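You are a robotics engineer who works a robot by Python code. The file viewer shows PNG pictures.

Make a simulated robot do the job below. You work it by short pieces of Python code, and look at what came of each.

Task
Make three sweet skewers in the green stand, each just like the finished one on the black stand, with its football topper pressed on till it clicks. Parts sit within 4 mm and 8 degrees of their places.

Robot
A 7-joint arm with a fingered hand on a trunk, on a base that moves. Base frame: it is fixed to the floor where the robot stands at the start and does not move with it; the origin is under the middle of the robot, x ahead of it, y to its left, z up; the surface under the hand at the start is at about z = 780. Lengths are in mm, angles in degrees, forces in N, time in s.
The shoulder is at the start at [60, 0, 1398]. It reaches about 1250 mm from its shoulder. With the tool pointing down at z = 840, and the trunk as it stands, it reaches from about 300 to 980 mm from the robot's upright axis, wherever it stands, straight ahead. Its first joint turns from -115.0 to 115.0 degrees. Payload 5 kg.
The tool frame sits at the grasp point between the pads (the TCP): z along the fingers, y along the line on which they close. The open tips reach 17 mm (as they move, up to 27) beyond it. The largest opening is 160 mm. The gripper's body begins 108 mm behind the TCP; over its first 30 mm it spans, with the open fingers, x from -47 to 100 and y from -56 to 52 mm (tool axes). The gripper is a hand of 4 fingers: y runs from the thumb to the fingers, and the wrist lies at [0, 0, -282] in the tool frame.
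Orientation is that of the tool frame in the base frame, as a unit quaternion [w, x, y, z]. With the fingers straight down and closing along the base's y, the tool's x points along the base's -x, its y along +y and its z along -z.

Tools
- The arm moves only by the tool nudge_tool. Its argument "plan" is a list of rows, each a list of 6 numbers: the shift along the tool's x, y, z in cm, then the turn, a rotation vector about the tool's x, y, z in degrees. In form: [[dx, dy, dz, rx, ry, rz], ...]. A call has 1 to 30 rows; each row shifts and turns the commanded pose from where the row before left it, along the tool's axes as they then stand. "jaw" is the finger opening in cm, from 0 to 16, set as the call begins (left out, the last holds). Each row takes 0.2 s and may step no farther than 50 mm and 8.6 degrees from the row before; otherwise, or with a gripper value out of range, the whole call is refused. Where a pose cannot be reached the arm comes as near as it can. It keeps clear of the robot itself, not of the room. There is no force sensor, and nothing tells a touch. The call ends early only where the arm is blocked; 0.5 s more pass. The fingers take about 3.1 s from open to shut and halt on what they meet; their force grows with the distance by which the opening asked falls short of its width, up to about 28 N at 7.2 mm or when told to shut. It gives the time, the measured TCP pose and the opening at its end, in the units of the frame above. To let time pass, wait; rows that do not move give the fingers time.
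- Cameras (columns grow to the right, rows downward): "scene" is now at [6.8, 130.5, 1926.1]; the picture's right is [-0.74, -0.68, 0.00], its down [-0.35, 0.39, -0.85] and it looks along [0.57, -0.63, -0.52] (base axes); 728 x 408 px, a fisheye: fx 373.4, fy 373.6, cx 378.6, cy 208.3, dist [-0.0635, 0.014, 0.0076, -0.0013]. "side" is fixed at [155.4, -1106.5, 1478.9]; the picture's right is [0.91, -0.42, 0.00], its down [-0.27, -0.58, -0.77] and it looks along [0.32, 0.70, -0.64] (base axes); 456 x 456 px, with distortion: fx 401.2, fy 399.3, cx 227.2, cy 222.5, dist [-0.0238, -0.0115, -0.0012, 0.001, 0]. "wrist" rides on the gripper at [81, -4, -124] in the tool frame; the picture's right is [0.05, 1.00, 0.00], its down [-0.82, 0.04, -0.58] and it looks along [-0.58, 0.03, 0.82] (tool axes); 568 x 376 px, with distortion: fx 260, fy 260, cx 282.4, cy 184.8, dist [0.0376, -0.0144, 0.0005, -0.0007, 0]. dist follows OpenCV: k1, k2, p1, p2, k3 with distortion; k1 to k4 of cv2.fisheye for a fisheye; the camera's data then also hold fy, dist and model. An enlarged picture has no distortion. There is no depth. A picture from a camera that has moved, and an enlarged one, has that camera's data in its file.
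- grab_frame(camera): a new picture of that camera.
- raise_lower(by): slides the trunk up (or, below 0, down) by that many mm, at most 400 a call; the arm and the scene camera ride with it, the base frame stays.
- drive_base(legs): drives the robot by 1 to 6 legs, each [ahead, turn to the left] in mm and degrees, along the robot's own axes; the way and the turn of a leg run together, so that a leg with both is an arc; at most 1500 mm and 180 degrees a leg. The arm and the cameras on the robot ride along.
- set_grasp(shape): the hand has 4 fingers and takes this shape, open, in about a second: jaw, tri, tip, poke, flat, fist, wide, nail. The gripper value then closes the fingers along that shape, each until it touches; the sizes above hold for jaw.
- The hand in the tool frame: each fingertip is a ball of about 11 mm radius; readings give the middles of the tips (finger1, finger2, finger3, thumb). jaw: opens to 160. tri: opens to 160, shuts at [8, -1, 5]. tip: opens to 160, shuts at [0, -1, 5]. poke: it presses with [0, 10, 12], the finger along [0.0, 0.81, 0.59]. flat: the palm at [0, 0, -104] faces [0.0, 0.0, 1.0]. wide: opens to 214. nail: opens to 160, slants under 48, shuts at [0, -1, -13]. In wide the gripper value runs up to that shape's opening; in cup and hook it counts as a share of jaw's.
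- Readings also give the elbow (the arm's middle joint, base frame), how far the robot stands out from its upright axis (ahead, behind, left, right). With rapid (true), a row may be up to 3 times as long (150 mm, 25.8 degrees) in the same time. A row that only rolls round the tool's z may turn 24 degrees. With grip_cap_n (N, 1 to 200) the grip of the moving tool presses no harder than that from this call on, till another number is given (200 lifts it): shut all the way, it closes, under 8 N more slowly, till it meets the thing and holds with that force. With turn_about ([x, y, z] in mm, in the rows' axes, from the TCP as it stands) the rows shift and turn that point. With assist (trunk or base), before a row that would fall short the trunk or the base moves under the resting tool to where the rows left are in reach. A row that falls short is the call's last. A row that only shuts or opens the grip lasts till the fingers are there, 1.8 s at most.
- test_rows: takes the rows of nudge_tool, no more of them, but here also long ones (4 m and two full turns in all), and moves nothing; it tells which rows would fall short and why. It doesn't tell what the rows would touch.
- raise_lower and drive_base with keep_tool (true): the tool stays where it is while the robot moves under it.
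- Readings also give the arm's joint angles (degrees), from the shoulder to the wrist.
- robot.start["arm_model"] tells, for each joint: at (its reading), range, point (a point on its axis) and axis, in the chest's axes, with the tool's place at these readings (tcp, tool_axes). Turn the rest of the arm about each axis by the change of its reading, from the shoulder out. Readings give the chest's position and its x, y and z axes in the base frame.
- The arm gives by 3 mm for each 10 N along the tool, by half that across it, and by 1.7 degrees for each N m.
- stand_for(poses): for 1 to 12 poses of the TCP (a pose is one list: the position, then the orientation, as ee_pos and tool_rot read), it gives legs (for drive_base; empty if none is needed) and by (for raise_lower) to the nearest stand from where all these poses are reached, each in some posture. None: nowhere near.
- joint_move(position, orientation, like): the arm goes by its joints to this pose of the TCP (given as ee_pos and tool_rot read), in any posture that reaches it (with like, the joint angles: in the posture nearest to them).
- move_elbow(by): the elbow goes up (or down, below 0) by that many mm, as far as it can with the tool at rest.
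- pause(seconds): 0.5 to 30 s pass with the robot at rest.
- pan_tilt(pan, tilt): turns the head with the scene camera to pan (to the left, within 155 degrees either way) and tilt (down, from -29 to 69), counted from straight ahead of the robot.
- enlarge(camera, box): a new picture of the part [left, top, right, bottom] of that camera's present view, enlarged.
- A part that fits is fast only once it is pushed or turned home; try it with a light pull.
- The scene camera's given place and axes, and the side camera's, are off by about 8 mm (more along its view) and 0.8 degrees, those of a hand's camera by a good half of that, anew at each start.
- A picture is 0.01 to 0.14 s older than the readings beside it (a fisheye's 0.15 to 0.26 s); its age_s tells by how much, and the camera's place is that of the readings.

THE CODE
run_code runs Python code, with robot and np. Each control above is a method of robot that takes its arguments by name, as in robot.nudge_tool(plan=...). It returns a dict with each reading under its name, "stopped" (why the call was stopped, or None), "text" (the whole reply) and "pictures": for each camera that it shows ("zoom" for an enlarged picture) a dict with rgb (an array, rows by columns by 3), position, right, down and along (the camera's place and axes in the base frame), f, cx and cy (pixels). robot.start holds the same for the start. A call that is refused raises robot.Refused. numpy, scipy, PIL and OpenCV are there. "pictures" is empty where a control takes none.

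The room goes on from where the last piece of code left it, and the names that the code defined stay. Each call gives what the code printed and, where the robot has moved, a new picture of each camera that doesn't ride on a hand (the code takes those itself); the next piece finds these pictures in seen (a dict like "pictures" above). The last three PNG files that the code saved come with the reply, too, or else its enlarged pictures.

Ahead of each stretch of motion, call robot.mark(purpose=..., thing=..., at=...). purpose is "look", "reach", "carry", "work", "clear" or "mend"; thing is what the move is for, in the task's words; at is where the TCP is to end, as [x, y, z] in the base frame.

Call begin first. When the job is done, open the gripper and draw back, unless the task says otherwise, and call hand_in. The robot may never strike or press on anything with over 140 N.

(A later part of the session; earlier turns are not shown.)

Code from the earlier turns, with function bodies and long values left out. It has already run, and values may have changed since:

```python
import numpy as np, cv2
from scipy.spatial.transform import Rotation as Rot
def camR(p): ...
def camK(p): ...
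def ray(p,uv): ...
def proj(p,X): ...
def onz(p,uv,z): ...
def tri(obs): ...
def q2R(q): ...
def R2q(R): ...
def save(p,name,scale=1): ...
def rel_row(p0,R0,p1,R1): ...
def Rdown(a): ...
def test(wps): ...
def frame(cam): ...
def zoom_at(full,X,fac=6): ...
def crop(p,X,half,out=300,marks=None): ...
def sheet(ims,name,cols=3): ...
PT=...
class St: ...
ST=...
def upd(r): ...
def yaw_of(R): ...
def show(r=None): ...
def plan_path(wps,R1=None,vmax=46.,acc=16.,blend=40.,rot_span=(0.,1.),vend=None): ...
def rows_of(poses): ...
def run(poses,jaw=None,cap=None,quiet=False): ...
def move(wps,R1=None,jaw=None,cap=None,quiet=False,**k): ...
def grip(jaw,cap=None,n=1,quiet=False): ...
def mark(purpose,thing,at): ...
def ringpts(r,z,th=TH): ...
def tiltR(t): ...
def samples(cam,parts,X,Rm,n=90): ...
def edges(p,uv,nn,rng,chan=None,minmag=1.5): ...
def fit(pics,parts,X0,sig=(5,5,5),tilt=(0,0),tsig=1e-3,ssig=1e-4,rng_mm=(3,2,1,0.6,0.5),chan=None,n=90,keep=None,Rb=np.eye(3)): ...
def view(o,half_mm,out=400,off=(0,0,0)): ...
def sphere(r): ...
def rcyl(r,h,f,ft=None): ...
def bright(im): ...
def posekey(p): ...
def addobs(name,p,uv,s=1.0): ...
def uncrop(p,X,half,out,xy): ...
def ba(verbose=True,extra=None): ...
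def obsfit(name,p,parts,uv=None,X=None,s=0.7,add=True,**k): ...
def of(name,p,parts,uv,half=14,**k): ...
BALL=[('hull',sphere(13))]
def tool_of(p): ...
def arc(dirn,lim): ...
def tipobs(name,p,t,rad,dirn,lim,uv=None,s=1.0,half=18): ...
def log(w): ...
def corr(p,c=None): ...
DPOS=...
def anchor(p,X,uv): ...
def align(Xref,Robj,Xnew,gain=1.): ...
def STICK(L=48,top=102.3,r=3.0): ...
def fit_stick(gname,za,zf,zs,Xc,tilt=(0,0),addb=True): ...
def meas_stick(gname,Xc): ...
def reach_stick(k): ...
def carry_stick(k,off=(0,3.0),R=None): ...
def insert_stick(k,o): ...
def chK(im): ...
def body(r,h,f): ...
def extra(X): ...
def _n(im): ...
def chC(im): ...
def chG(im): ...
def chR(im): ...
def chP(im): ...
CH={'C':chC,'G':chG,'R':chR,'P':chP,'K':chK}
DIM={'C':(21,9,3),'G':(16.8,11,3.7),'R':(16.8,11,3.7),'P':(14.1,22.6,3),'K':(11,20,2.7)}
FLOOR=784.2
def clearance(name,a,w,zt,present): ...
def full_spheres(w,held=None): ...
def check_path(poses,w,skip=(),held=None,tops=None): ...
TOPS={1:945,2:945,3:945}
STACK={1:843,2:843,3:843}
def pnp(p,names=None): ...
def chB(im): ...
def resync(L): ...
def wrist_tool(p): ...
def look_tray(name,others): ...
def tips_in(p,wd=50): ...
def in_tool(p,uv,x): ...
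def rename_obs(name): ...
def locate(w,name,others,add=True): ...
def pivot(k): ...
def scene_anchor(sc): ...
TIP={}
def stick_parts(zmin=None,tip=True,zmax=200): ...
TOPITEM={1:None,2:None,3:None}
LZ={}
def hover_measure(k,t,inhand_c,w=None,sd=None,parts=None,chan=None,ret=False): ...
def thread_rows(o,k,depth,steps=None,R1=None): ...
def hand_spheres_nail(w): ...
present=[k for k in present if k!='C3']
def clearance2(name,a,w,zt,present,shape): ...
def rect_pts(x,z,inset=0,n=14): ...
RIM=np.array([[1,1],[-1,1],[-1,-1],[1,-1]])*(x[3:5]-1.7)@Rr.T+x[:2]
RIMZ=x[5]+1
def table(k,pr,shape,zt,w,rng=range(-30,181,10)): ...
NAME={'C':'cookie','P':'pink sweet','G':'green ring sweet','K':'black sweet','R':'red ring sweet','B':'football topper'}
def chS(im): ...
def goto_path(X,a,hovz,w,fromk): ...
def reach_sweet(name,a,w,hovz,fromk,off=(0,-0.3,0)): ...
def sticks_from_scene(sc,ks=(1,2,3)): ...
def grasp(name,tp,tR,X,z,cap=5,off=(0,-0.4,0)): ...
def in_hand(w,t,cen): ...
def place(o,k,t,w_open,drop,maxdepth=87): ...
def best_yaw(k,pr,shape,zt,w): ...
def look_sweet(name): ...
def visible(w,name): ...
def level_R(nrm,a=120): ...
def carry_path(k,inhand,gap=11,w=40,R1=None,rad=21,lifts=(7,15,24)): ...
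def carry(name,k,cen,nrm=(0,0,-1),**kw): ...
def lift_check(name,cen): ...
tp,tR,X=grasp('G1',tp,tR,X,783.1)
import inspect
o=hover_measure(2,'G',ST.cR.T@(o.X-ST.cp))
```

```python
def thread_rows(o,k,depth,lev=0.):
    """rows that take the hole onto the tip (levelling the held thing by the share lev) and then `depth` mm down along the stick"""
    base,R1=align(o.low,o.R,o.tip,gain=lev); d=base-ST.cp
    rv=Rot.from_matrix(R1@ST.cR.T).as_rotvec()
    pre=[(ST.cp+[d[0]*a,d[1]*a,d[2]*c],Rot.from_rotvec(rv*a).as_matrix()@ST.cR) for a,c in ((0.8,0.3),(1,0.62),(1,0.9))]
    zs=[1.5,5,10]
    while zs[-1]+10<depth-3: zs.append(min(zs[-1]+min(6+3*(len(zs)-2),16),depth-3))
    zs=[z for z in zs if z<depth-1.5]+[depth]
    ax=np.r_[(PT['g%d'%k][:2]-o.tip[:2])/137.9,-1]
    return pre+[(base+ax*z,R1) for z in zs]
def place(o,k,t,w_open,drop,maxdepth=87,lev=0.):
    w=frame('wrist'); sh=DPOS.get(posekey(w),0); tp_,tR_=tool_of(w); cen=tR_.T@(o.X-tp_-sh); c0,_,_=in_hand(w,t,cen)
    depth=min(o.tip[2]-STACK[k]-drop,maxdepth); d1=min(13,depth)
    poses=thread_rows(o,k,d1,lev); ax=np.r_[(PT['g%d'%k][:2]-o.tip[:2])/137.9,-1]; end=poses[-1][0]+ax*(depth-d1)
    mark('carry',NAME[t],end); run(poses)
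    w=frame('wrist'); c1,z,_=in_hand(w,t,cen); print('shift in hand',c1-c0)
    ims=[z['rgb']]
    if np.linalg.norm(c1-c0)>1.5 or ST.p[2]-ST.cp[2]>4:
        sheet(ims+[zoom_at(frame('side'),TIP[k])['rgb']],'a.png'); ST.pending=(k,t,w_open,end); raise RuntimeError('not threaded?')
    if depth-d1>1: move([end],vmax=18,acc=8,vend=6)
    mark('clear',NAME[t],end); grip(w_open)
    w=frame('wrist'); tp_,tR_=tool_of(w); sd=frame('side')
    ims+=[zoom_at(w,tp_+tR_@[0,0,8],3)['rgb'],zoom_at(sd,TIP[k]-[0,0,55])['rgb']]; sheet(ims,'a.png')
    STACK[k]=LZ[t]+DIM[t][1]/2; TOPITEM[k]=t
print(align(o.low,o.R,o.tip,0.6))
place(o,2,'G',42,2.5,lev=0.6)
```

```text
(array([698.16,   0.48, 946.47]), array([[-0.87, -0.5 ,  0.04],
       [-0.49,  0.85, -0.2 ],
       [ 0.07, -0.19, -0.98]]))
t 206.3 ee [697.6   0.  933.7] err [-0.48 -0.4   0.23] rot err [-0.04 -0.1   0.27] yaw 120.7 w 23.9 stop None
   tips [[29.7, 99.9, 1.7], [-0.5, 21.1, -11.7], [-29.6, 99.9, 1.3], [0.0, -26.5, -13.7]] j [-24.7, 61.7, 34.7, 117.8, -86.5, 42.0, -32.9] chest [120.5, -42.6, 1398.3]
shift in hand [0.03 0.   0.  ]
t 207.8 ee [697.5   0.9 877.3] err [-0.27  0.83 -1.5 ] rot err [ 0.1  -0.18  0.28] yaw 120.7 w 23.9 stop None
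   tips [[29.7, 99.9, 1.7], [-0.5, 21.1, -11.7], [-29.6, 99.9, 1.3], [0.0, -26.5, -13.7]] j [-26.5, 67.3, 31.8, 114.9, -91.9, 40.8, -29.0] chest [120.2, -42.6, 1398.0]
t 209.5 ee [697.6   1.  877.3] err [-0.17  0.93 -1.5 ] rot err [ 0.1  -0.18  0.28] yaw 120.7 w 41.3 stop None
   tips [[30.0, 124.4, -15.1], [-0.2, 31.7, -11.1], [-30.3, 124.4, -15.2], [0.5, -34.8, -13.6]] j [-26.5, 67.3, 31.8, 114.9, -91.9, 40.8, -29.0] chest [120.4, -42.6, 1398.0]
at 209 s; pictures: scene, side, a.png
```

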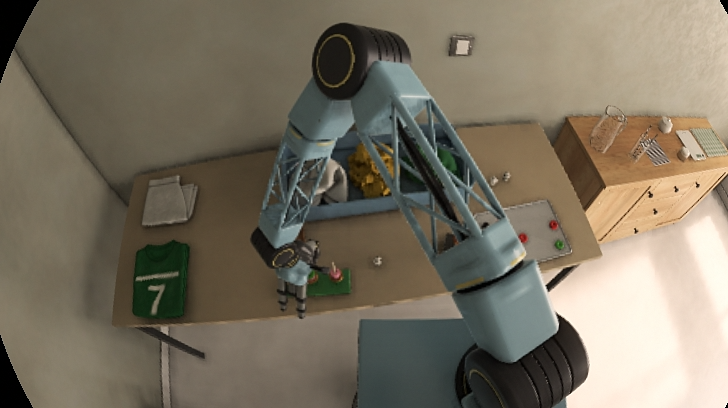

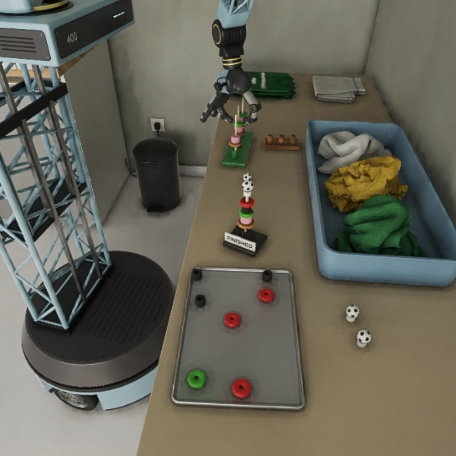

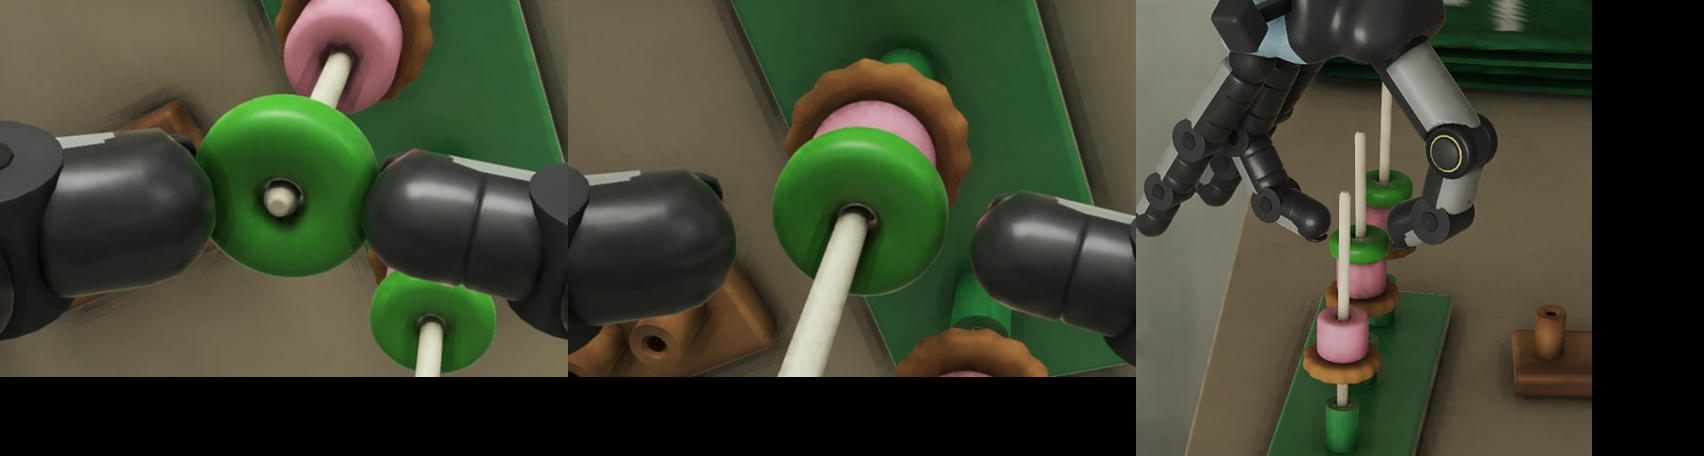

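```python
tp,tR,X=reach_sweet('G3',110,41,802,2)
sc=frame('scene'); sheet(sticks_from_scene(sc),'c.png')
```

```text
26 rows; lead 150 1008 {'sample': 40, 'bstand': 179, 'stick1': 45, 'stack1': 38, 'stick3': 31, 'stack3': 34}
t 215.5 ee [ 259.8 -745.4  801.3] err [ 0.68 -0.94 -0.7 ] rot err [-0.13  0.09  0.15] yaw 110.1 w 40.6 stop None
   tips [[30.0, 124.4, -15.1], [0.3, 30.7, -11.8], [-29.9, 121.9, -12.1], [0.5, -34.8, -13.6]] j [59.2, 75.2, 22.5, 90.3, -56.2, 26.5, -149.6] chest [119.8, -43.7, 1397.3]
others []
true-cmd [ 0.54 -0.52 -1.79] rot [0.03 0.08 0.16] G3 [ 259.25 -744.77  789.92] moved [ 0.02 -0.03  0.  ] in tool [ 0.3   0.33 10.29] scale 0.981
stick 1 tilt [-0.11  0.34] tip [657.81 -60.78 944.88] [(91, 125, 0.41)]
stick 2 tilt [-1.03  1.51] tip [697.42   4.1  944.86] [(109, 109, 0.33)]
stick 3 tilt [ 0.27 -0.02] tip [742.57  62.61 944.94] [(107, 110, 0.32)]
at 215 s; pictures: scene, side, a.png, b.png, c.png
```

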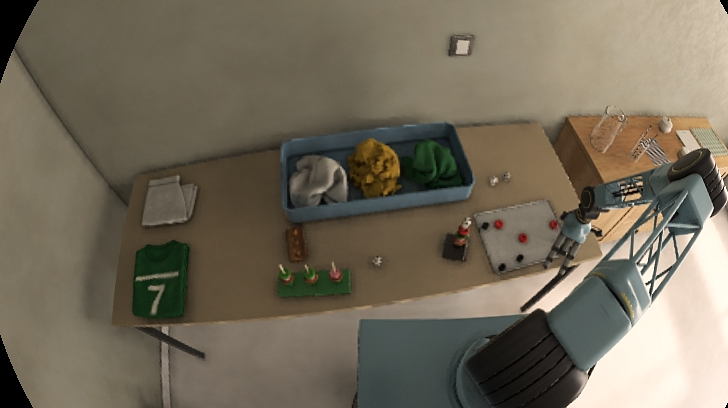

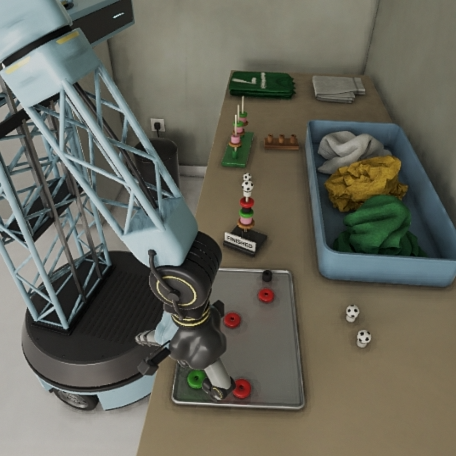

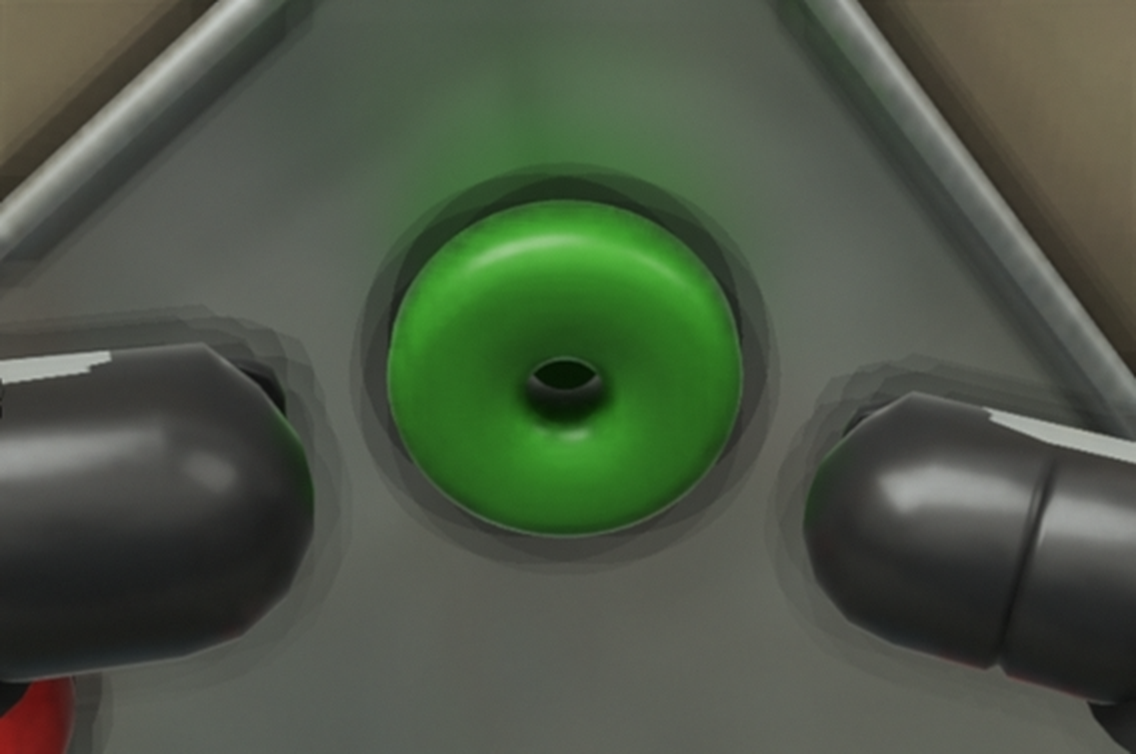

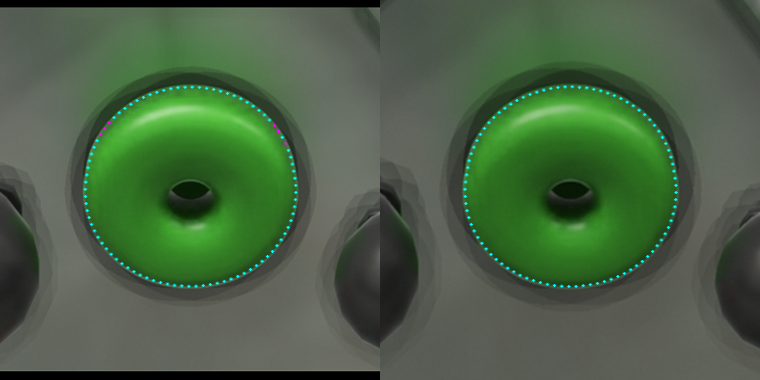

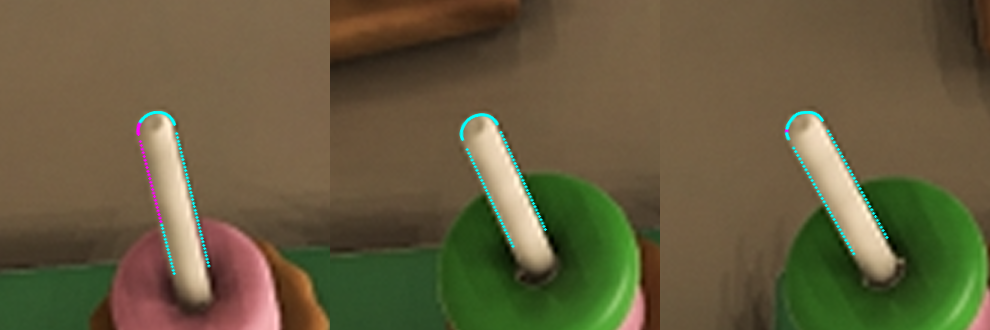

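```python
tp,tR,X=grasp('G3',tp,tR,X,782.9)
```

```text
t 216.5 ee [ 259.  -744.8  784.8] err [ 0.43 -0.92  0.11] rot err [-0.13  0.09  0.15] yaw 110.1 w 40.6 stop None
   tips [[30.0, 124.4, -15.1], [0.3, 30.7, -11.8], [-29.9, 121.9, -12.1], [0.5, -34.8, -13.6]] j [58.7, 76.9, 21.8, 89.0, -56.6, 25.8, -149.5] chest [119.8, -43.7, 1397.3]
t 218.0 ee [ 258.9 -744.5  785.4] err [ 0.33 -0.62  0.71] rot err [-0.13  0.09  0.15] yaw 110.1 w 26.4 stop None
   tips [[30.5, 113.5, -4.5], [0.7, 22.2, -12.2], [-30.4, 114.6, -4.8], [0.7, -27.2, -13.8]] j [58.7, 76.8, 21.8, 89.1, -56.6, 25.7, -149.4] chest [119.8, -43.6, 1397.3]
true-cmd [ 0.81 -0.07 -0.02] rot [-0.04  0.08  0.14] G3 [ 260.23 -745.11  789.92] moved [ 1.01 -0.37  0.  ] in tool [-0.38 -1.39 -5.25] scale 0.935
at 218 s; pictures: scene, side, a.png, b.png
```

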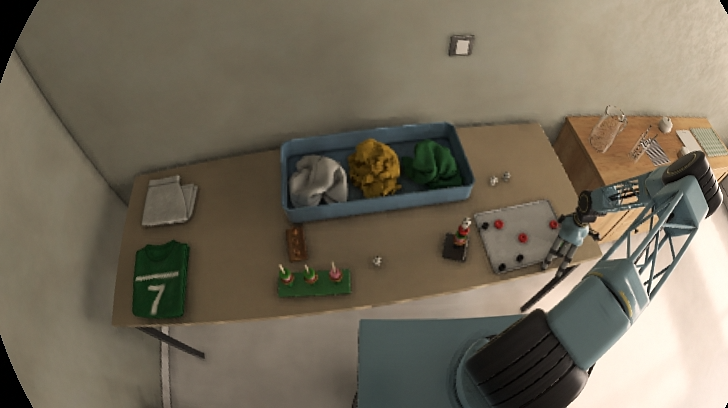

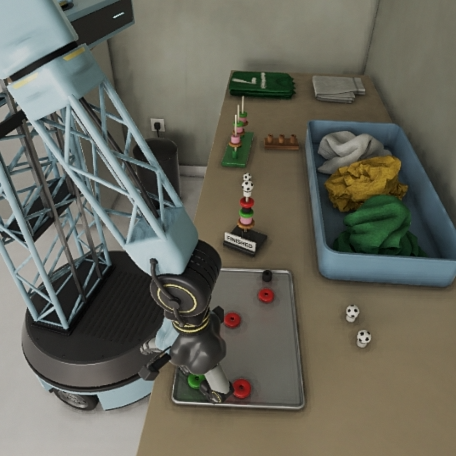

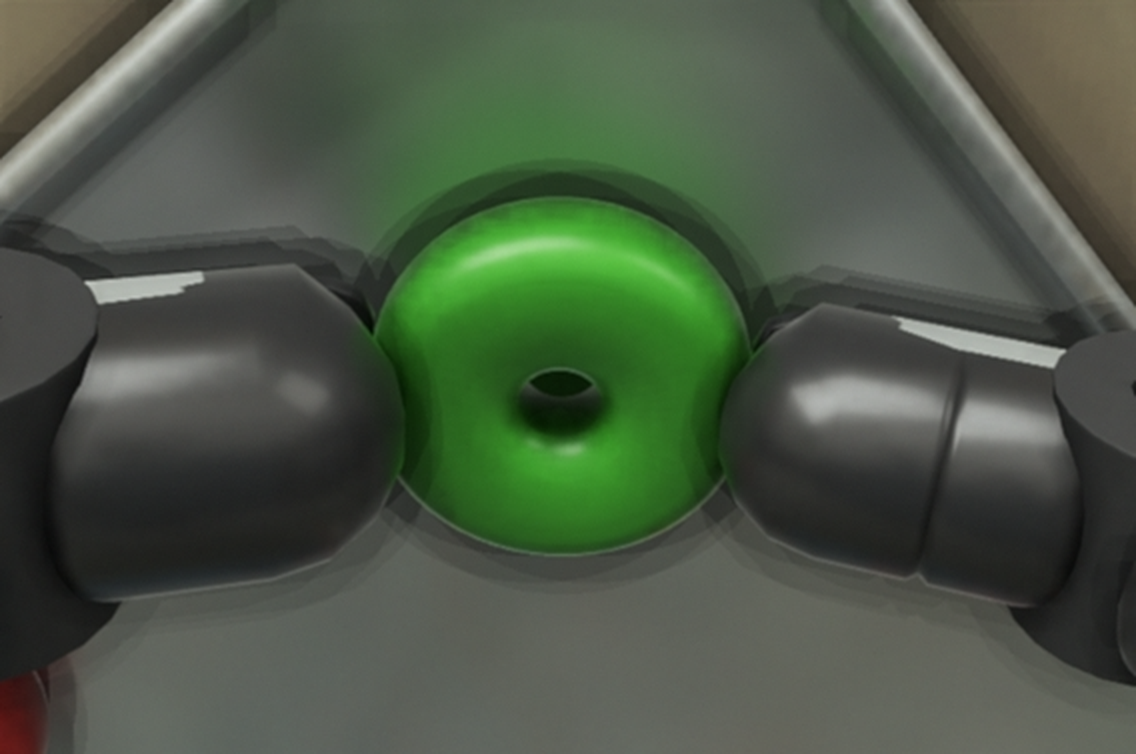

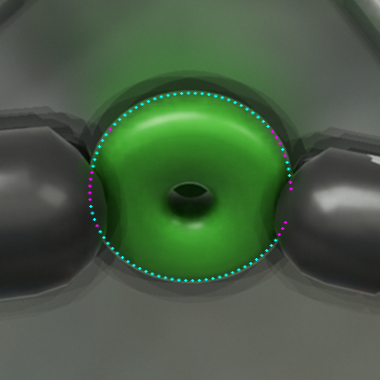

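```python
cen,nrm=lift_check('G3',tR.T@(X-tp))
```

```text
t 219.1 ee [ 257.8 -744.2  807.6] err [-0.77 -0.32 -1.09] rot err [-0.23 -0.04  0.17] yaw 110.2 w 24.4 stop None
   tips [[29.4, 99.6, 1.7], [0.2, 20.8, -12.2], [-30.2, 105.3, -0.3], [0.7, -27.2, -13.8]] j [59.3, 74.5, 22.5, 91.0, -56.1, 26.4, -149.6] chest [119.9, -43.9, 1397.3]
in hand [-1.29 -1.56 -2.6 ] normal [ 0.03 -0.12 -0.99] [(144, 200, 0.33)]
at 219 s; pictures: scene, side, b.png
```

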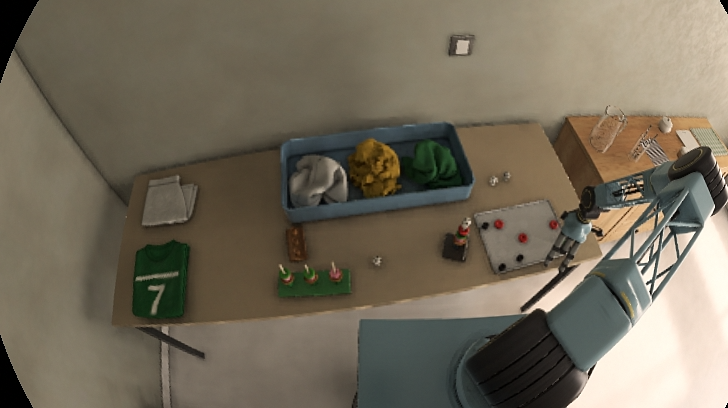

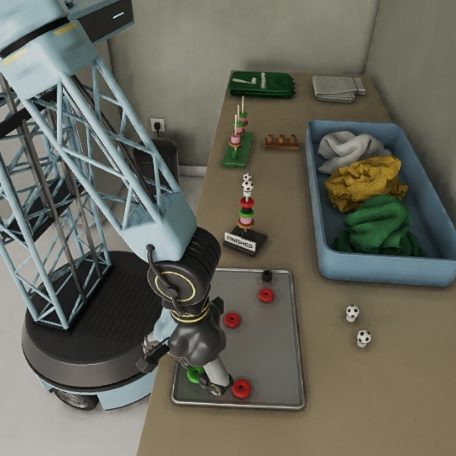

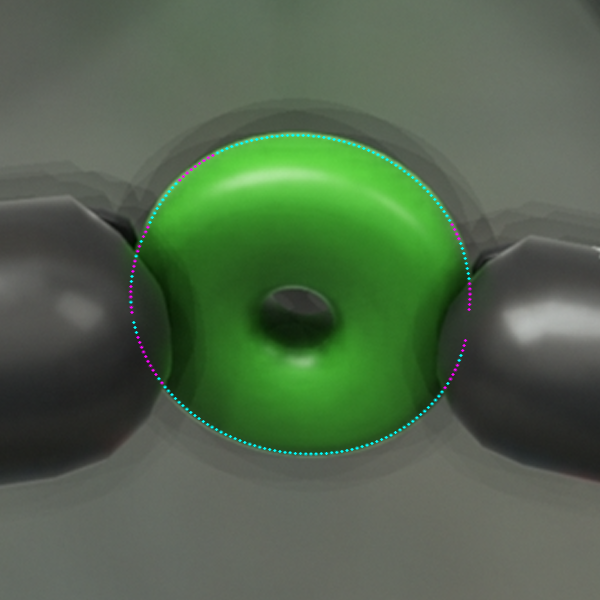

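```python
o=carry('G3',1,np.array([-1.0,-1.7,-3.4]),nrm=np.array([0.015,-0.15,-0.99]),lifts=())
```

```text
23 rows; lead 130 1008 {'sample': 41, 'bstand': 166, 'stick2': 53, 'stack2': 62, 'stick3': 91, 'stack3': 90}
t 224.2 ee [655.2 -61.2 955.7] err [-1.01 -0.   -2.69] rot err [ 0.22 -0.15  0.12] yaw 120.2 w 24.3 stop None
   tips [[29.4, 99.6, 1.7], [0.2, 20.8, -12.2], [-29.1, 103.0, 1.3], [0.1, -25.5, -14.5]] j [-8.9, 61.5, 41.8, 127.6, -98.5, 43.4, -30.2] chest [120.4, -42.7, 1399.8]
stick tilt [-0.19  0.51] tip [657.53 -60.2  944.29] vs head [-0.28  0.58 -0.59] [(85, 121, 0.49), (54, 76, 0.32)]
top item off axis [-0.51 -0.11  0.  ] [(51, 90, 0.31)] [(77, 160, 0.51)] shift by item [-1.92 -0.06 -0.02] by shaft [-1.85  0.58 -0.11]
wrist shift [1.36 1.48 0.  ] [(28, 28, 0.14)]
held [657.23 -60.71 960.4 ] in tool [-0.52 -1.84 -3.85] tilt [0.69 1.34] [(104, 160, 0.35), (106, 160, 0.53)] hole-tip [-0.36 -0.64 10.61]  true-cmd [-0.11  1.27 -2.06]
at 224 s; pictures: scene, side, a.png
```

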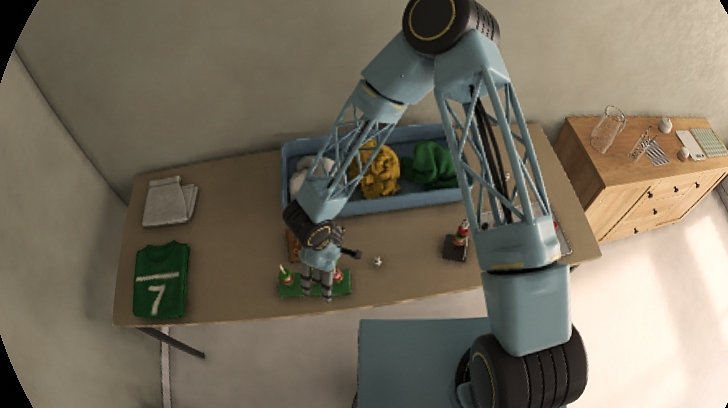

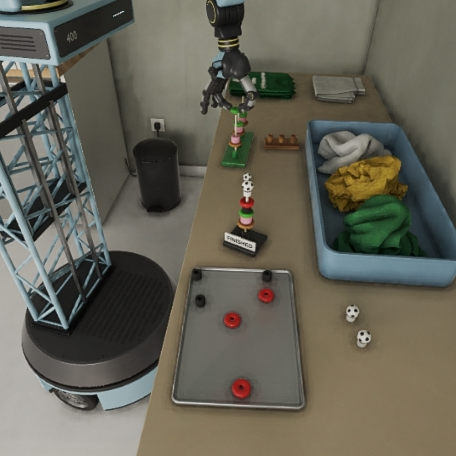

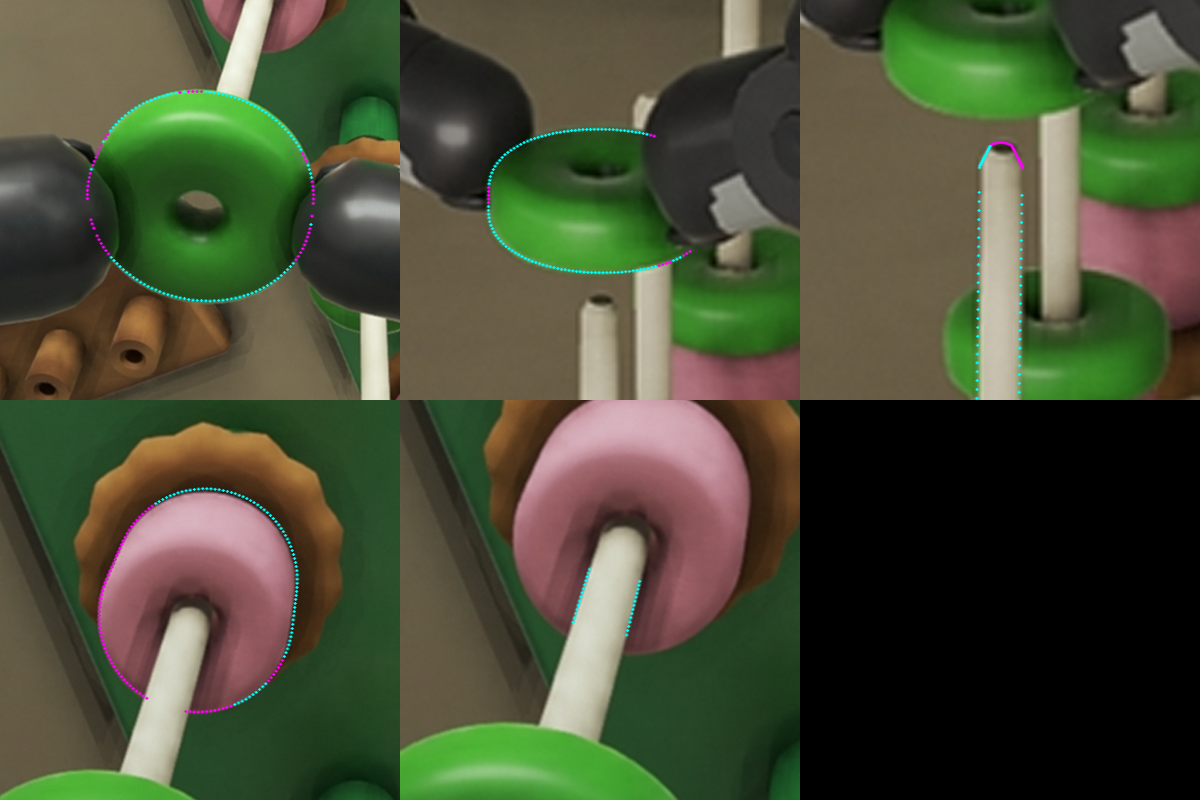

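```python
place(o,1,'G',42,2.5)
```

```text
t 226.0 ee [655.3 -59.3 934.2] err [-1.31  1.42 -0.58] rot err [-0.21  0.1   0.2 ] yaw 120.3 w 22.9 stop None
   tips [[29.4, 99.6, 1.7], [0.1, 22.1, -11.4], [-30.2, 102.1, 0.6], [0.1, -25.5, -14.5]] j [-10.0, 64.0, 40.6, 126.4, -100.6, 43.9, -28.8] chest [120.6, -42.5, 1398.5]
shift in hand [ 0.51 -0.04  0.01]
t 227.3 ee [657.2 -61.1 879.7] err [ 0.44  0.35 -0.49] rot err [-0.1   0.13  0.21] yaw 120.3 w 22.9 stop None
   tips [[29.4, 99.6, 1.7], [0.1, 22.1, -11.4], [-30.2, 102.1, 0.6], [0.1, -25.5, -14.5]] j [-11.5, 70.1, 37.5, 123.1, -106.7, 44.0, -25.4] chest [120.7, -42.6, 1398.4]
t 229.0 ee [656.1 -59.8 880.3] err [-0.66  1.65  0.11] rot err [-0.21  0.1   0.2 ] yaw 120.3 w 40.8 stop None
   tips [[30.6, 124.3, -14.8], [-0.5, 31.4, -12.2], [-29.7, 122.0, -12.1], [-0.1, -34.2, -14.0]] j [-11.4, 70.0, 37.5, 123.2, -106.7, 44.0, -25.4] chest [120.6, -42.5, 1398.4]
at 229 s; pictures: scene, side, a.png
```

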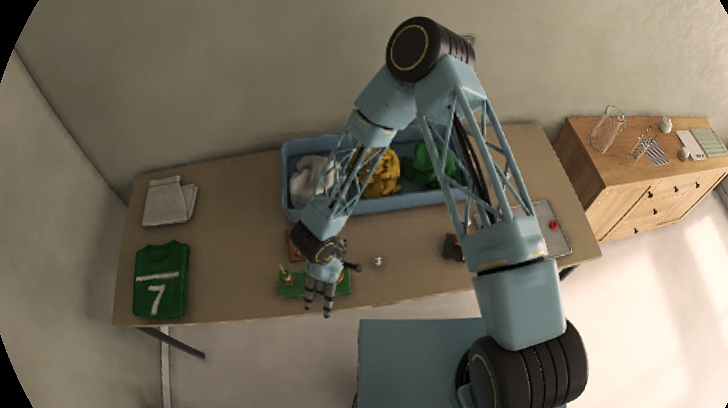

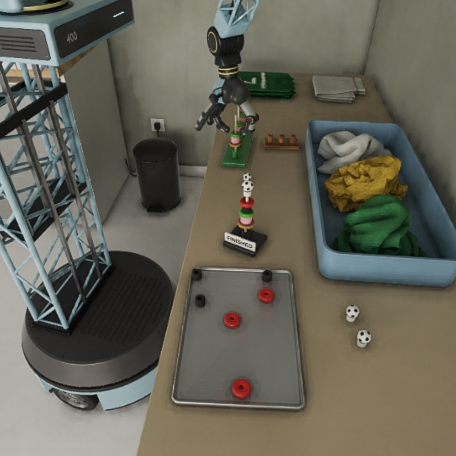

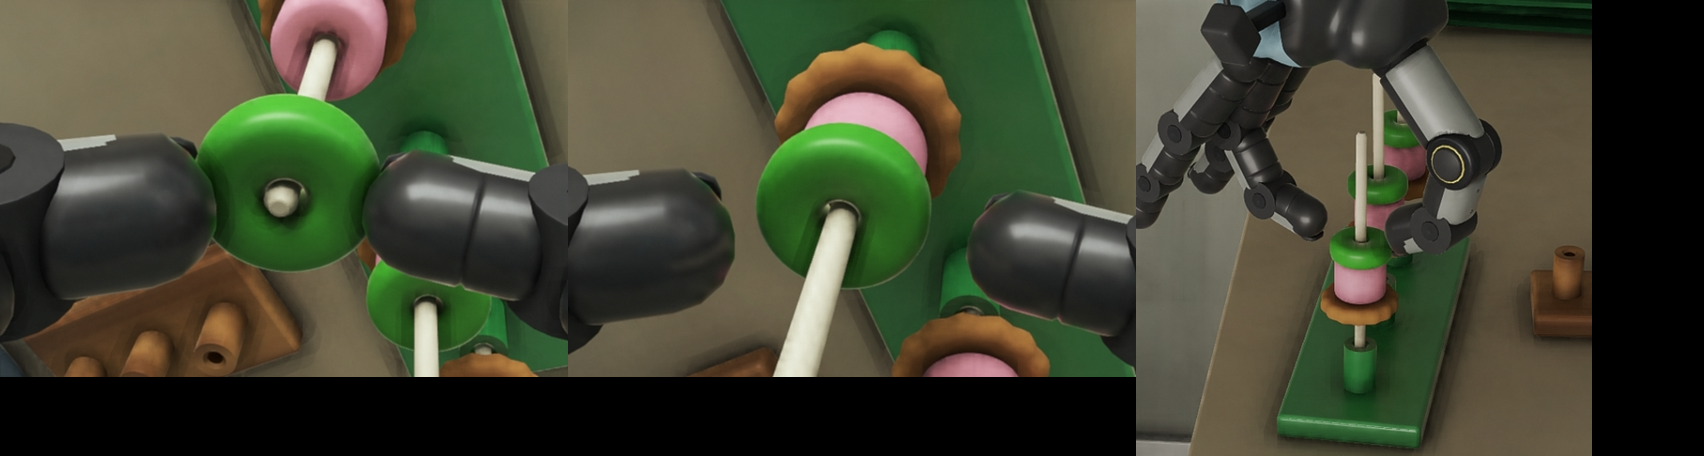

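```python
print(present, {k:PT[k] for k in present}, RIM, RIMZ, FLOOR)
for k in ('K1','K2','K3'):
    table(k,present,'nail',787,30,range(-40,171,10)); print(best_yaw(k,present,'nail',787,30))
pr=[k for k in present if k[0]!='K']
for k in ('R1','R2','R3'):
    table(k,pr,'nail',783.8,40,range(-40,171,10)); print(best_yaw(k,pr,'nail',783.8,40))
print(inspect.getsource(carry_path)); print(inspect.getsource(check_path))
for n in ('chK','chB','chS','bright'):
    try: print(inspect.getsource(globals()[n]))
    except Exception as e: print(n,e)
print(CH)
```

```text
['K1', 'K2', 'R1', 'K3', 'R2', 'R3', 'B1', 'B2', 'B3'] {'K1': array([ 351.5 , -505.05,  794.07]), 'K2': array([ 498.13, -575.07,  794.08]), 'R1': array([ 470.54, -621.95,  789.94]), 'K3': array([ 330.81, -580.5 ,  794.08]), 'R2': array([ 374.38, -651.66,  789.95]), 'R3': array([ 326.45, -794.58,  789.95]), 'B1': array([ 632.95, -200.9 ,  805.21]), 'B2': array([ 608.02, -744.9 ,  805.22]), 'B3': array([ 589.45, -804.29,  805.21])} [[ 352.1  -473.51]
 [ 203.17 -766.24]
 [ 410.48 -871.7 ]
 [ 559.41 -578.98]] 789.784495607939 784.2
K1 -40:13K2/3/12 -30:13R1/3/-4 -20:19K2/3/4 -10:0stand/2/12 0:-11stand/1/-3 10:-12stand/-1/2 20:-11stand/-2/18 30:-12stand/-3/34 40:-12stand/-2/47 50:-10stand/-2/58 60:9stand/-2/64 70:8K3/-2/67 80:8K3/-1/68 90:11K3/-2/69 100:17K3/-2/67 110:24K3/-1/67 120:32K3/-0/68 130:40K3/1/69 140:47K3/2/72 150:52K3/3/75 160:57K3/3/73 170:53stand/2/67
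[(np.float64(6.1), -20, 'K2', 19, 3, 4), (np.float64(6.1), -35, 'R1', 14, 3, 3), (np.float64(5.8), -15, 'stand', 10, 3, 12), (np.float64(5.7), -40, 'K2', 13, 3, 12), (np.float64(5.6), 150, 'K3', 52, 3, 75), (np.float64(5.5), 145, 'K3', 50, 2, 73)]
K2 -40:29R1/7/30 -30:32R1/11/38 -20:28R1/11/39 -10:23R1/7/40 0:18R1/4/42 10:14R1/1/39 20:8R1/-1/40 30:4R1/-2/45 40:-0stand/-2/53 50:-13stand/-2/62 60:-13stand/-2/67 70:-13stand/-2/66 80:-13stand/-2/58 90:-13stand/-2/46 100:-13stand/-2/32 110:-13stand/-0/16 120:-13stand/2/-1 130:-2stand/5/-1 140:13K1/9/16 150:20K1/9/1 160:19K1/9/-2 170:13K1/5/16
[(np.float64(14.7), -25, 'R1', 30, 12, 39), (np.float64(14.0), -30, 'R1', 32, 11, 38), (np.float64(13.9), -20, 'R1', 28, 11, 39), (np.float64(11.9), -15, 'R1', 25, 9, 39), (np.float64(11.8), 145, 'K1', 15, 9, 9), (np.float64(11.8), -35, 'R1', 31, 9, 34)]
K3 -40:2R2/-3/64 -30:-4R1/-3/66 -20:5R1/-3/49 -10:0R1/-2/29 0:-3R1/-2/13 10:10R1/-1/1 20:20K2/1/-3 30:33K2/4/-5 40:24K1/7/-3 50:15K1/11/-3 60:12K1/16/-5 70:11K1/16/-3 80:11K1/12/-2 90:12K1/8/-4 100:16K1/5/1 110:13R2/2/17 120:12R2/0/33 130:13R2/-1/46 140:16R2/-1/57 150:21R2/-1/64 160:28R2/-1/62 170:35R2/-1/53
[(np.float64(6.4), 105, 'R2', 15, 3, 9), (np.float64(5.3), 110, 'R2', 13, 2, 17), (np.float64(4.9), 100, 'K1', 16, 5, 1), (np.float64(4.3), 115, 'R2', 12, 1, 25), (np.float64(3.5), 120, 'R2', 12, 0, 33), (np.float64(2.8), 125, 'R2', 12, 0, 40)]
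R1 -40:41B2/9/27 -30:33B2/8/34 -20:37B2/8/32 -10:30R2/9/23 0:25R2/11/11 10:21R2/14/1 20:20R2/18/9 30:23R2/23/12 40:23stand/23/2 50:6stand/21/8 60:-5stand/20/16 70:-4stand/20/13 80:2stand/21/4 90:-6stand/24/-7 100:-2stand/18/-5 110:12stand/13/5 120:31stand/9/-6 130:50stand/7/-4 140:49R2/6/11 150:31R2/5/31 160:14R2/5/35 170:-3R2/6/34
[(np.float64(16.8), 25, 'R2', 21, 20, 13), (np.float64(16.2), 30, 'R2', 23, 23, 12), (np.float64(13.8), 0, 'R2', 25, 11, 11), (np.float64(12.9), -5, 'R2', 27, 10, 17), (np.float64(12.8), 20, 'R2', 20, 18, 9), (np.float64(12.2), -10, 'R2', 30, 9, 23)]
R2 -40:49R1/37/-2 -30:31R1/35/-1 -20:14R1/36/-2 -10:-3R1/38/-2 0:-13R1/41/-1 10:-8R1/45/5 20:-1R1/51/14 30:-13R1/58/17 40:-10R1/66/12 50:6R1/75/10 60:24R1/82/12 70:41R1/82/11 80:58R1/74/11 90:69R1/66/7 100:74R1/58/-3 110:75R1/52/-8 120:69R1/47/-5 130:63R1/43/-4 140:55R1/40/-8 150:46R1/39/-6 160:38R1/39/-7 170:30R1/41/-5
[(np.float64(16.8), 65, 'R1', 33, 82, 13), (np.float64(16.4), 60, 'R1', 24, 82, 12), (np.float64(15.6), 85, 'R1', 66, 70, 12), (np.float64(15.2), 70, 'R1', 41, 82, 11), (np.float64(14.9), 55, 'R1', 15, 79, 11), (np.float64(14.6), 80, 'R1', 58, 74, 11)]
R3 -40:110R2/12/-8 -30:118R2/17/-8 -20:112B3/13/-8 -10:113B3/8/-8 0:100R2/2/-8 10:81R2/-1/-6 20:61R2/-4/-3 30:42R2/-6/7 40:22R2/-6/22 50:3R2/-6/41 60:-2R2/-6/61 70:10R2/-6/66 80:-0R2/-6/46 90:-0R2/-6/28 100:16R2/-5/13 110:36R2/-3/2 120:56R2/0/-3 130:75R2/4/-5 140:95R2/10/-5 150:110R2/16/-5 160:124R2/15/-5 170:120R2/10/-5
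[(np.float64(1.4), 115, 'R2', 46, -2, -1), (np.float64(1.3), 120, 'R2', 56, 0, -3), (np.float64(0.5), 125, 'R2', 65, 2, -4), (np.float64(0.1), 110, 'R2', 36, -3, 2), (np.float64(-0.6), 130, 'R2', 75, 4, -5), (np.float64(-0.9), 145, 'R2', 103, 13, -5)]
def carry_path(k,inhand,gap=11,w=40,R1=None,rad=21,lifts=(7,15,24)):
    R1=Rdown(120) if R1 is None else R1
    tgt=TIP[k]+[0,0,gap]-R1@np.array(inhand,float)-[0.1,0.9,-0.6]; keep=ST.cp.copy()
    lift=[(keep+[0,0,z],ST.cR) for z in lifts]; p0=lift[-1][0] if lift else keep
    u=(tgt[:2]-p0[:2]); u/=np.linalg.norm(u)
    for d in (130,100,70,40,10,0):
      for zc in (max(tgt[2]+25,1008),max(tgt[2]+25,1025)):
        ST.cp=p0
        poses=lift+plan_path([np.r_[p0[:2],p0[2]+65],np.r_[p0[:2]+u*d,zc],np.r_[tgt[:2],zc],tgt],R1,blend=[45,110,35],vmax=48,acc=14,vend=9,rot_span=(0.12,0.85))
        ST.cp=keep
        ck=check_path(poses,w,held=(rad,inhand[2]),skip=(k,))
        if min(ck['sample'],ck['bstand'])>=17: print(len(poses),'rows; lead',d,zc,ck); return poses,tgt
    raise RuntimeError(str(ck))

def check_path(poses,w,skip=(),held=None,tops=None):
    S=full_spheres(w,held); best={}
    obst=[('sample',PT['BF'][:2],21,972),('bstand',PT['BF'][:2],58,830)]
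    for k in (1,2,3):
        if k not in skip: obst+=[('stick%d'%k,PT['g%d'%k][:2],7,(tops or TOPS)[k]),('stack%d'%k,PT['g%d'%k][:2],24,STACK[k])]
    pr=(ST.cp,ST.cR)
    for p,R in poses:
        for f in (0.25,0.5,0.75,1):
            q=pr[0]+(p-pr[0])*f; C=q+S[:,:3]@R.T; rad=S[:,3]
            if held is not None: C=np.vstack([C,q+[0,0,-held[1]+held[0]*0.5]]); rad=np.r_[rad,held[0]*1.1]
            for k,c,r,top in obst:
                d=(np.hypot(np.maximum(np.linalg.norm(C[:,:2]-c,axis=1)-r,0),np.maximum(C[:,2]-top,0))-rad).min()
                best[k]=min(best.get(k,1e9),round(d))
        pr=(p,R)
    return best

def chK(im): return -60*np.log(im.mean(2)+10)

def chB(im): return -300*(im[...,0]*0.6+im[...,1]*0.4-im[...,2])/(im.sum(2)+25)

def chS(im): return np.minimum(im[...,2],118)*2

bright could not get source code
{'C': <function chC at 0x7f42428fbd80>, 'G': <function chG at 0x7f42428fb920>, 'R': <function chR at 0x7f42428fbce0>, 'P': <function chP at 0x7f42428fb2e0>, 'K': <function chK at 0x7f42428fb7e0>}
at 229 s; pictures: none, as the robot has not moved
```

```python
am=robot.start['arm_model']; 
try: print([j['range'] for j in am['joints']])
except Exception as e: print(am)
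poses,hov=goto_path(PT['K1'],147,812,29,1)
rows=rows_of(poses+[(hov-[0,0,26],Rdown(147))])
r=robot.test_rows(plan=rows); print(r['text'][:600])
```

```text
{'at': [6.44, 44.71, 13.64, 119.27, -30.12, 19.29, -57.97], 'range': [[-112.0, 112.0], [-18.0, 155.0], [-147.0, 147.0], [2.0, 147.0], [-164.0, 164.0], [-115.0, 115.0], [-172.0, 172.0]], 'point': [[59.9, -0.1, -99.9], [59.9, -0.1, 0.1], [164.6, -11.9, 106.5], [439.6, -32.7, 325.3], [522.3, -6.5, 198.5], [610.0, 48.5, -97.2], [610.0, 48.5, -167.2]], 'axis': [[0.0001, 0.0001, -1.0], [0.1121, 0.9937, 0.0001], [0.699, -0.0789, 0.7107], [-0.0576, 0.9844, 0.166], [0.2799, 0.1756, -0.9438], [-0.5307, 0.8475, 0.0002], [-0.0001, 0.0002, -1.0]], 'slides': [False, False, False, False, False, False, False], 'tcp': [610.0, 48.6, -379.0], 'tool_axes': [[-1.0, -0.0004, 0.0001], [-0.0004, 1.0, 0.0002], [-0.0001, 0.0002, -1.0]]}
20 rows; lead 150 1008 {'sample': 24, 'bstand': 75, 'stick2': 32, 'stack2': 34, 'stick3': 84, 'stack3': 79}
every row is in reach
fingertips at the last pose, as now bent (base frame): [[231.0, -463.0, 800.0], [326.0, -488.0, 797.0], [266.0, -413.0, 797.0], [380.0, -523.0, 799.0]]
at 229 s; pictures: scene, side
```

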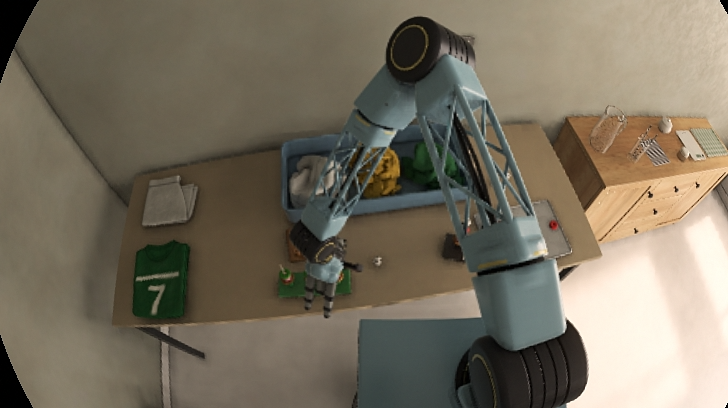

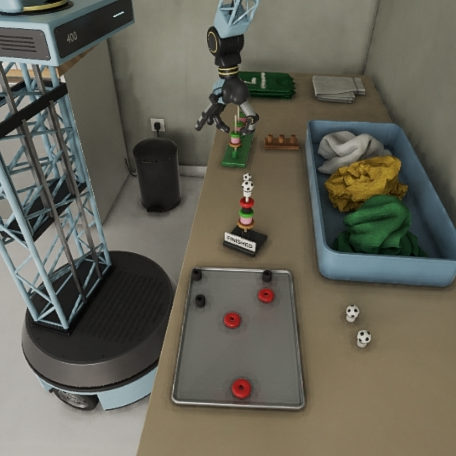

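```python
tp,tR,X=reach_sweet('K1',144,29,812,1)
sc=frame('scene'); sheet(sticks_from_scene(sc),'c.png')
```

```text
20 rows; lead 150 1008 {'sample': 26, 'bstand': 78, 'stick2': 32, 'stack2': 34, 'stick3': 84, 'stack3': 79}
t 233.4 ee [ 352.1 -504.8  811.8] err [ 0.84  0.07 -0.2 ] rot err [-0.05  0.1   0.26] yaw 144.3 w 29.2 stop None
   tips [[30.6, 124.3, -14.8], [0.3, 25.7, -12.4], [-30.9, 118.8, -9.6], [0.6, -27.2, -14.1]] j [38.6, 67.6, 11.8, 120.4, -124.1, 13.3, -93.0] chest [121.0, -43.5, 1396.7]
others []
true-cmd [ 0.94 -0.54 -0.35] rot [0.05 0.21 0.31] K1 [ 350.89 -504.76  794.07] moved [-0.62  0.29  0.  ] in tool [ 0.21  1.39 17.58] scale 1.131
stick 1 tilt [-0.39  0.35] tip [657.11 -60.82 944.88] [(94, 111, 0.45)]
stick 2 tilt [-1.07  1.48] tip [697.33   4.04 944.86] [(101, 109, 0.36)]
stick 3 tilt [ 0.33 -0.06] tip [742.7   62.57 944.93] [(102, 110, 0.36)]
at 233 s; pictures: scene, side, a.png, b.png, c.png
```

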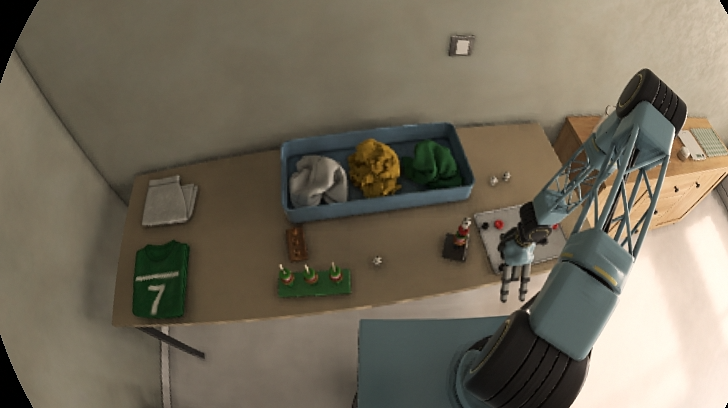

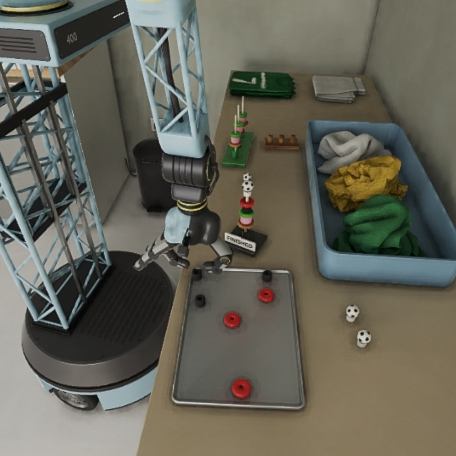

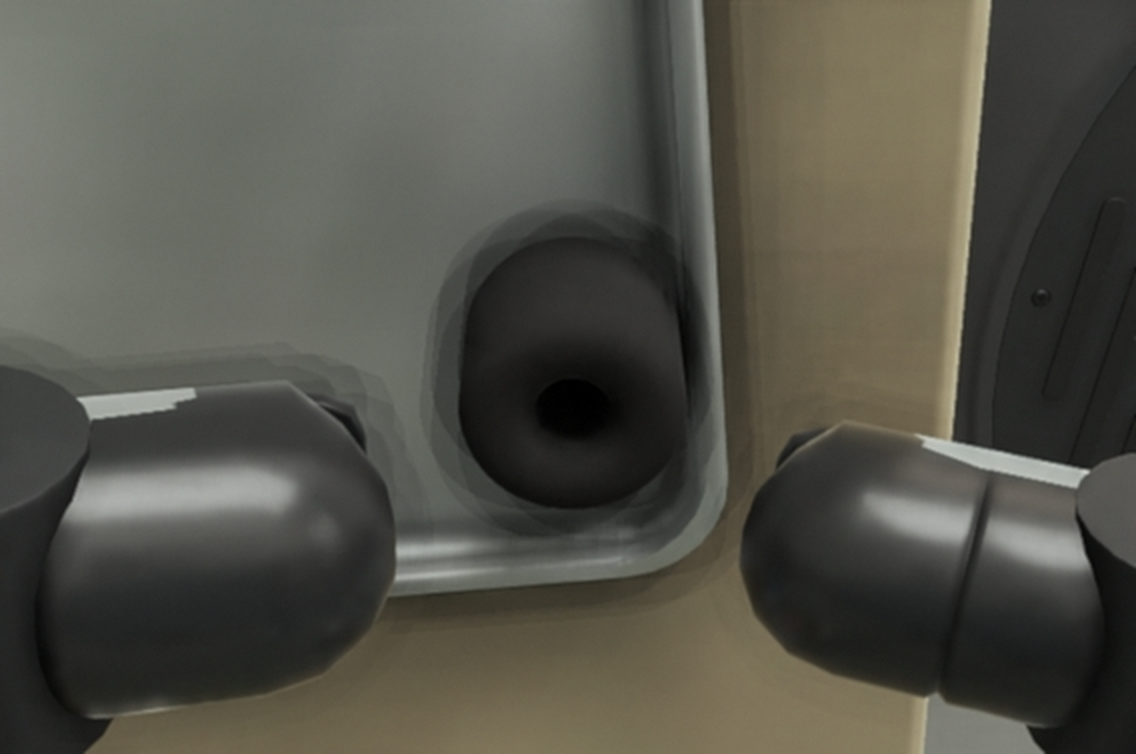

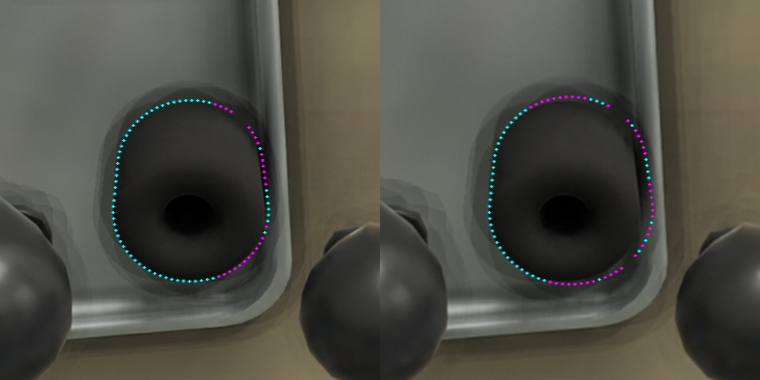

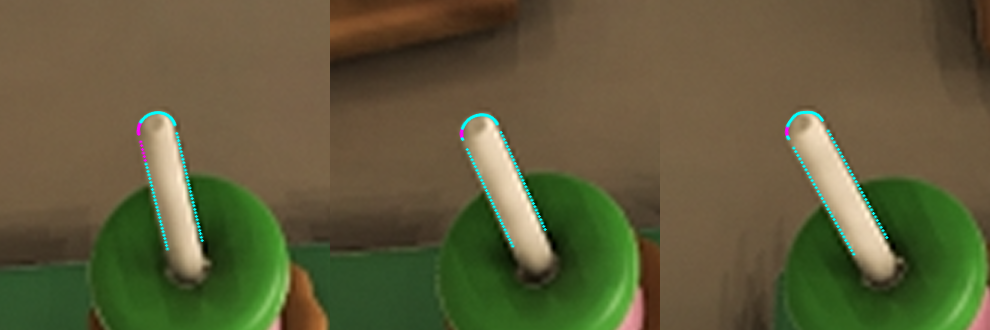

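```python
w=frame('wrist'); z=zoom_at(w,PT['K1'],4.5)
im=z['rgb'].astype(float); 
def chK2(im): return 900*(im[...,0]-im[...,1])/(im.sum(2)+20)
a=np.clip((im/110)**0.6*255,0,255).astype(np.uint8)
b=np.clip(cv2.GaussianBlur(chK2(im),(0,0),1.5)*4+128,0,255).astype(np.uint8)
o1=fit([z],body(*DIM['K']),PT['K1'],sig=(3,3,.01),chan=chK2,n=160,rng_mm=(2,1.2,.8,.6)); t0,R0=tool_of(w)
print(o1.X,R0.T@(o1.X-t0),o1.stat)
o2=fit([z],body(*DIM['K']),PT['K1'],sig=(3,3,.01),chan=chK,n=160,rng_mm=(1.2,.8,.6)); print(o2.X,R0.T@(o2.X-t0),o2.stat)
c=corr(z); aa=a.copy()
for i in (0,3):
    A,B=RIM[i],RIM[(i+1)%4]
    for t in np.linspace(0,1,200):
        u,v=proj(c,np.r_[A+t*(B-A),RIMZ-1.5]); 
        if 0<u<568 and 0<v<376: cv2.circle(aa,(int(u),int(v)),1,(255,0,0),-1)
sheet([aa,np.dstack([b]*3)]+view(o1,30,376)+view(o2,30,376),'a.png',2)
sd=frame('side'); zs=zoom_at(sd,PT['K1']+[0,0,10]); save(zs,'b.png',2)
```

```text
[ 350.71 -505.23  794.07] [ 0.35  0.67 17.4 ] [(78, 160, 0.56)]
[ 350.87 -505.19  794.07] [ 0.23  0.56 17.4 ] [(119, 160, 0.42)]
at 233 s; pictures: a.png, b.png
```

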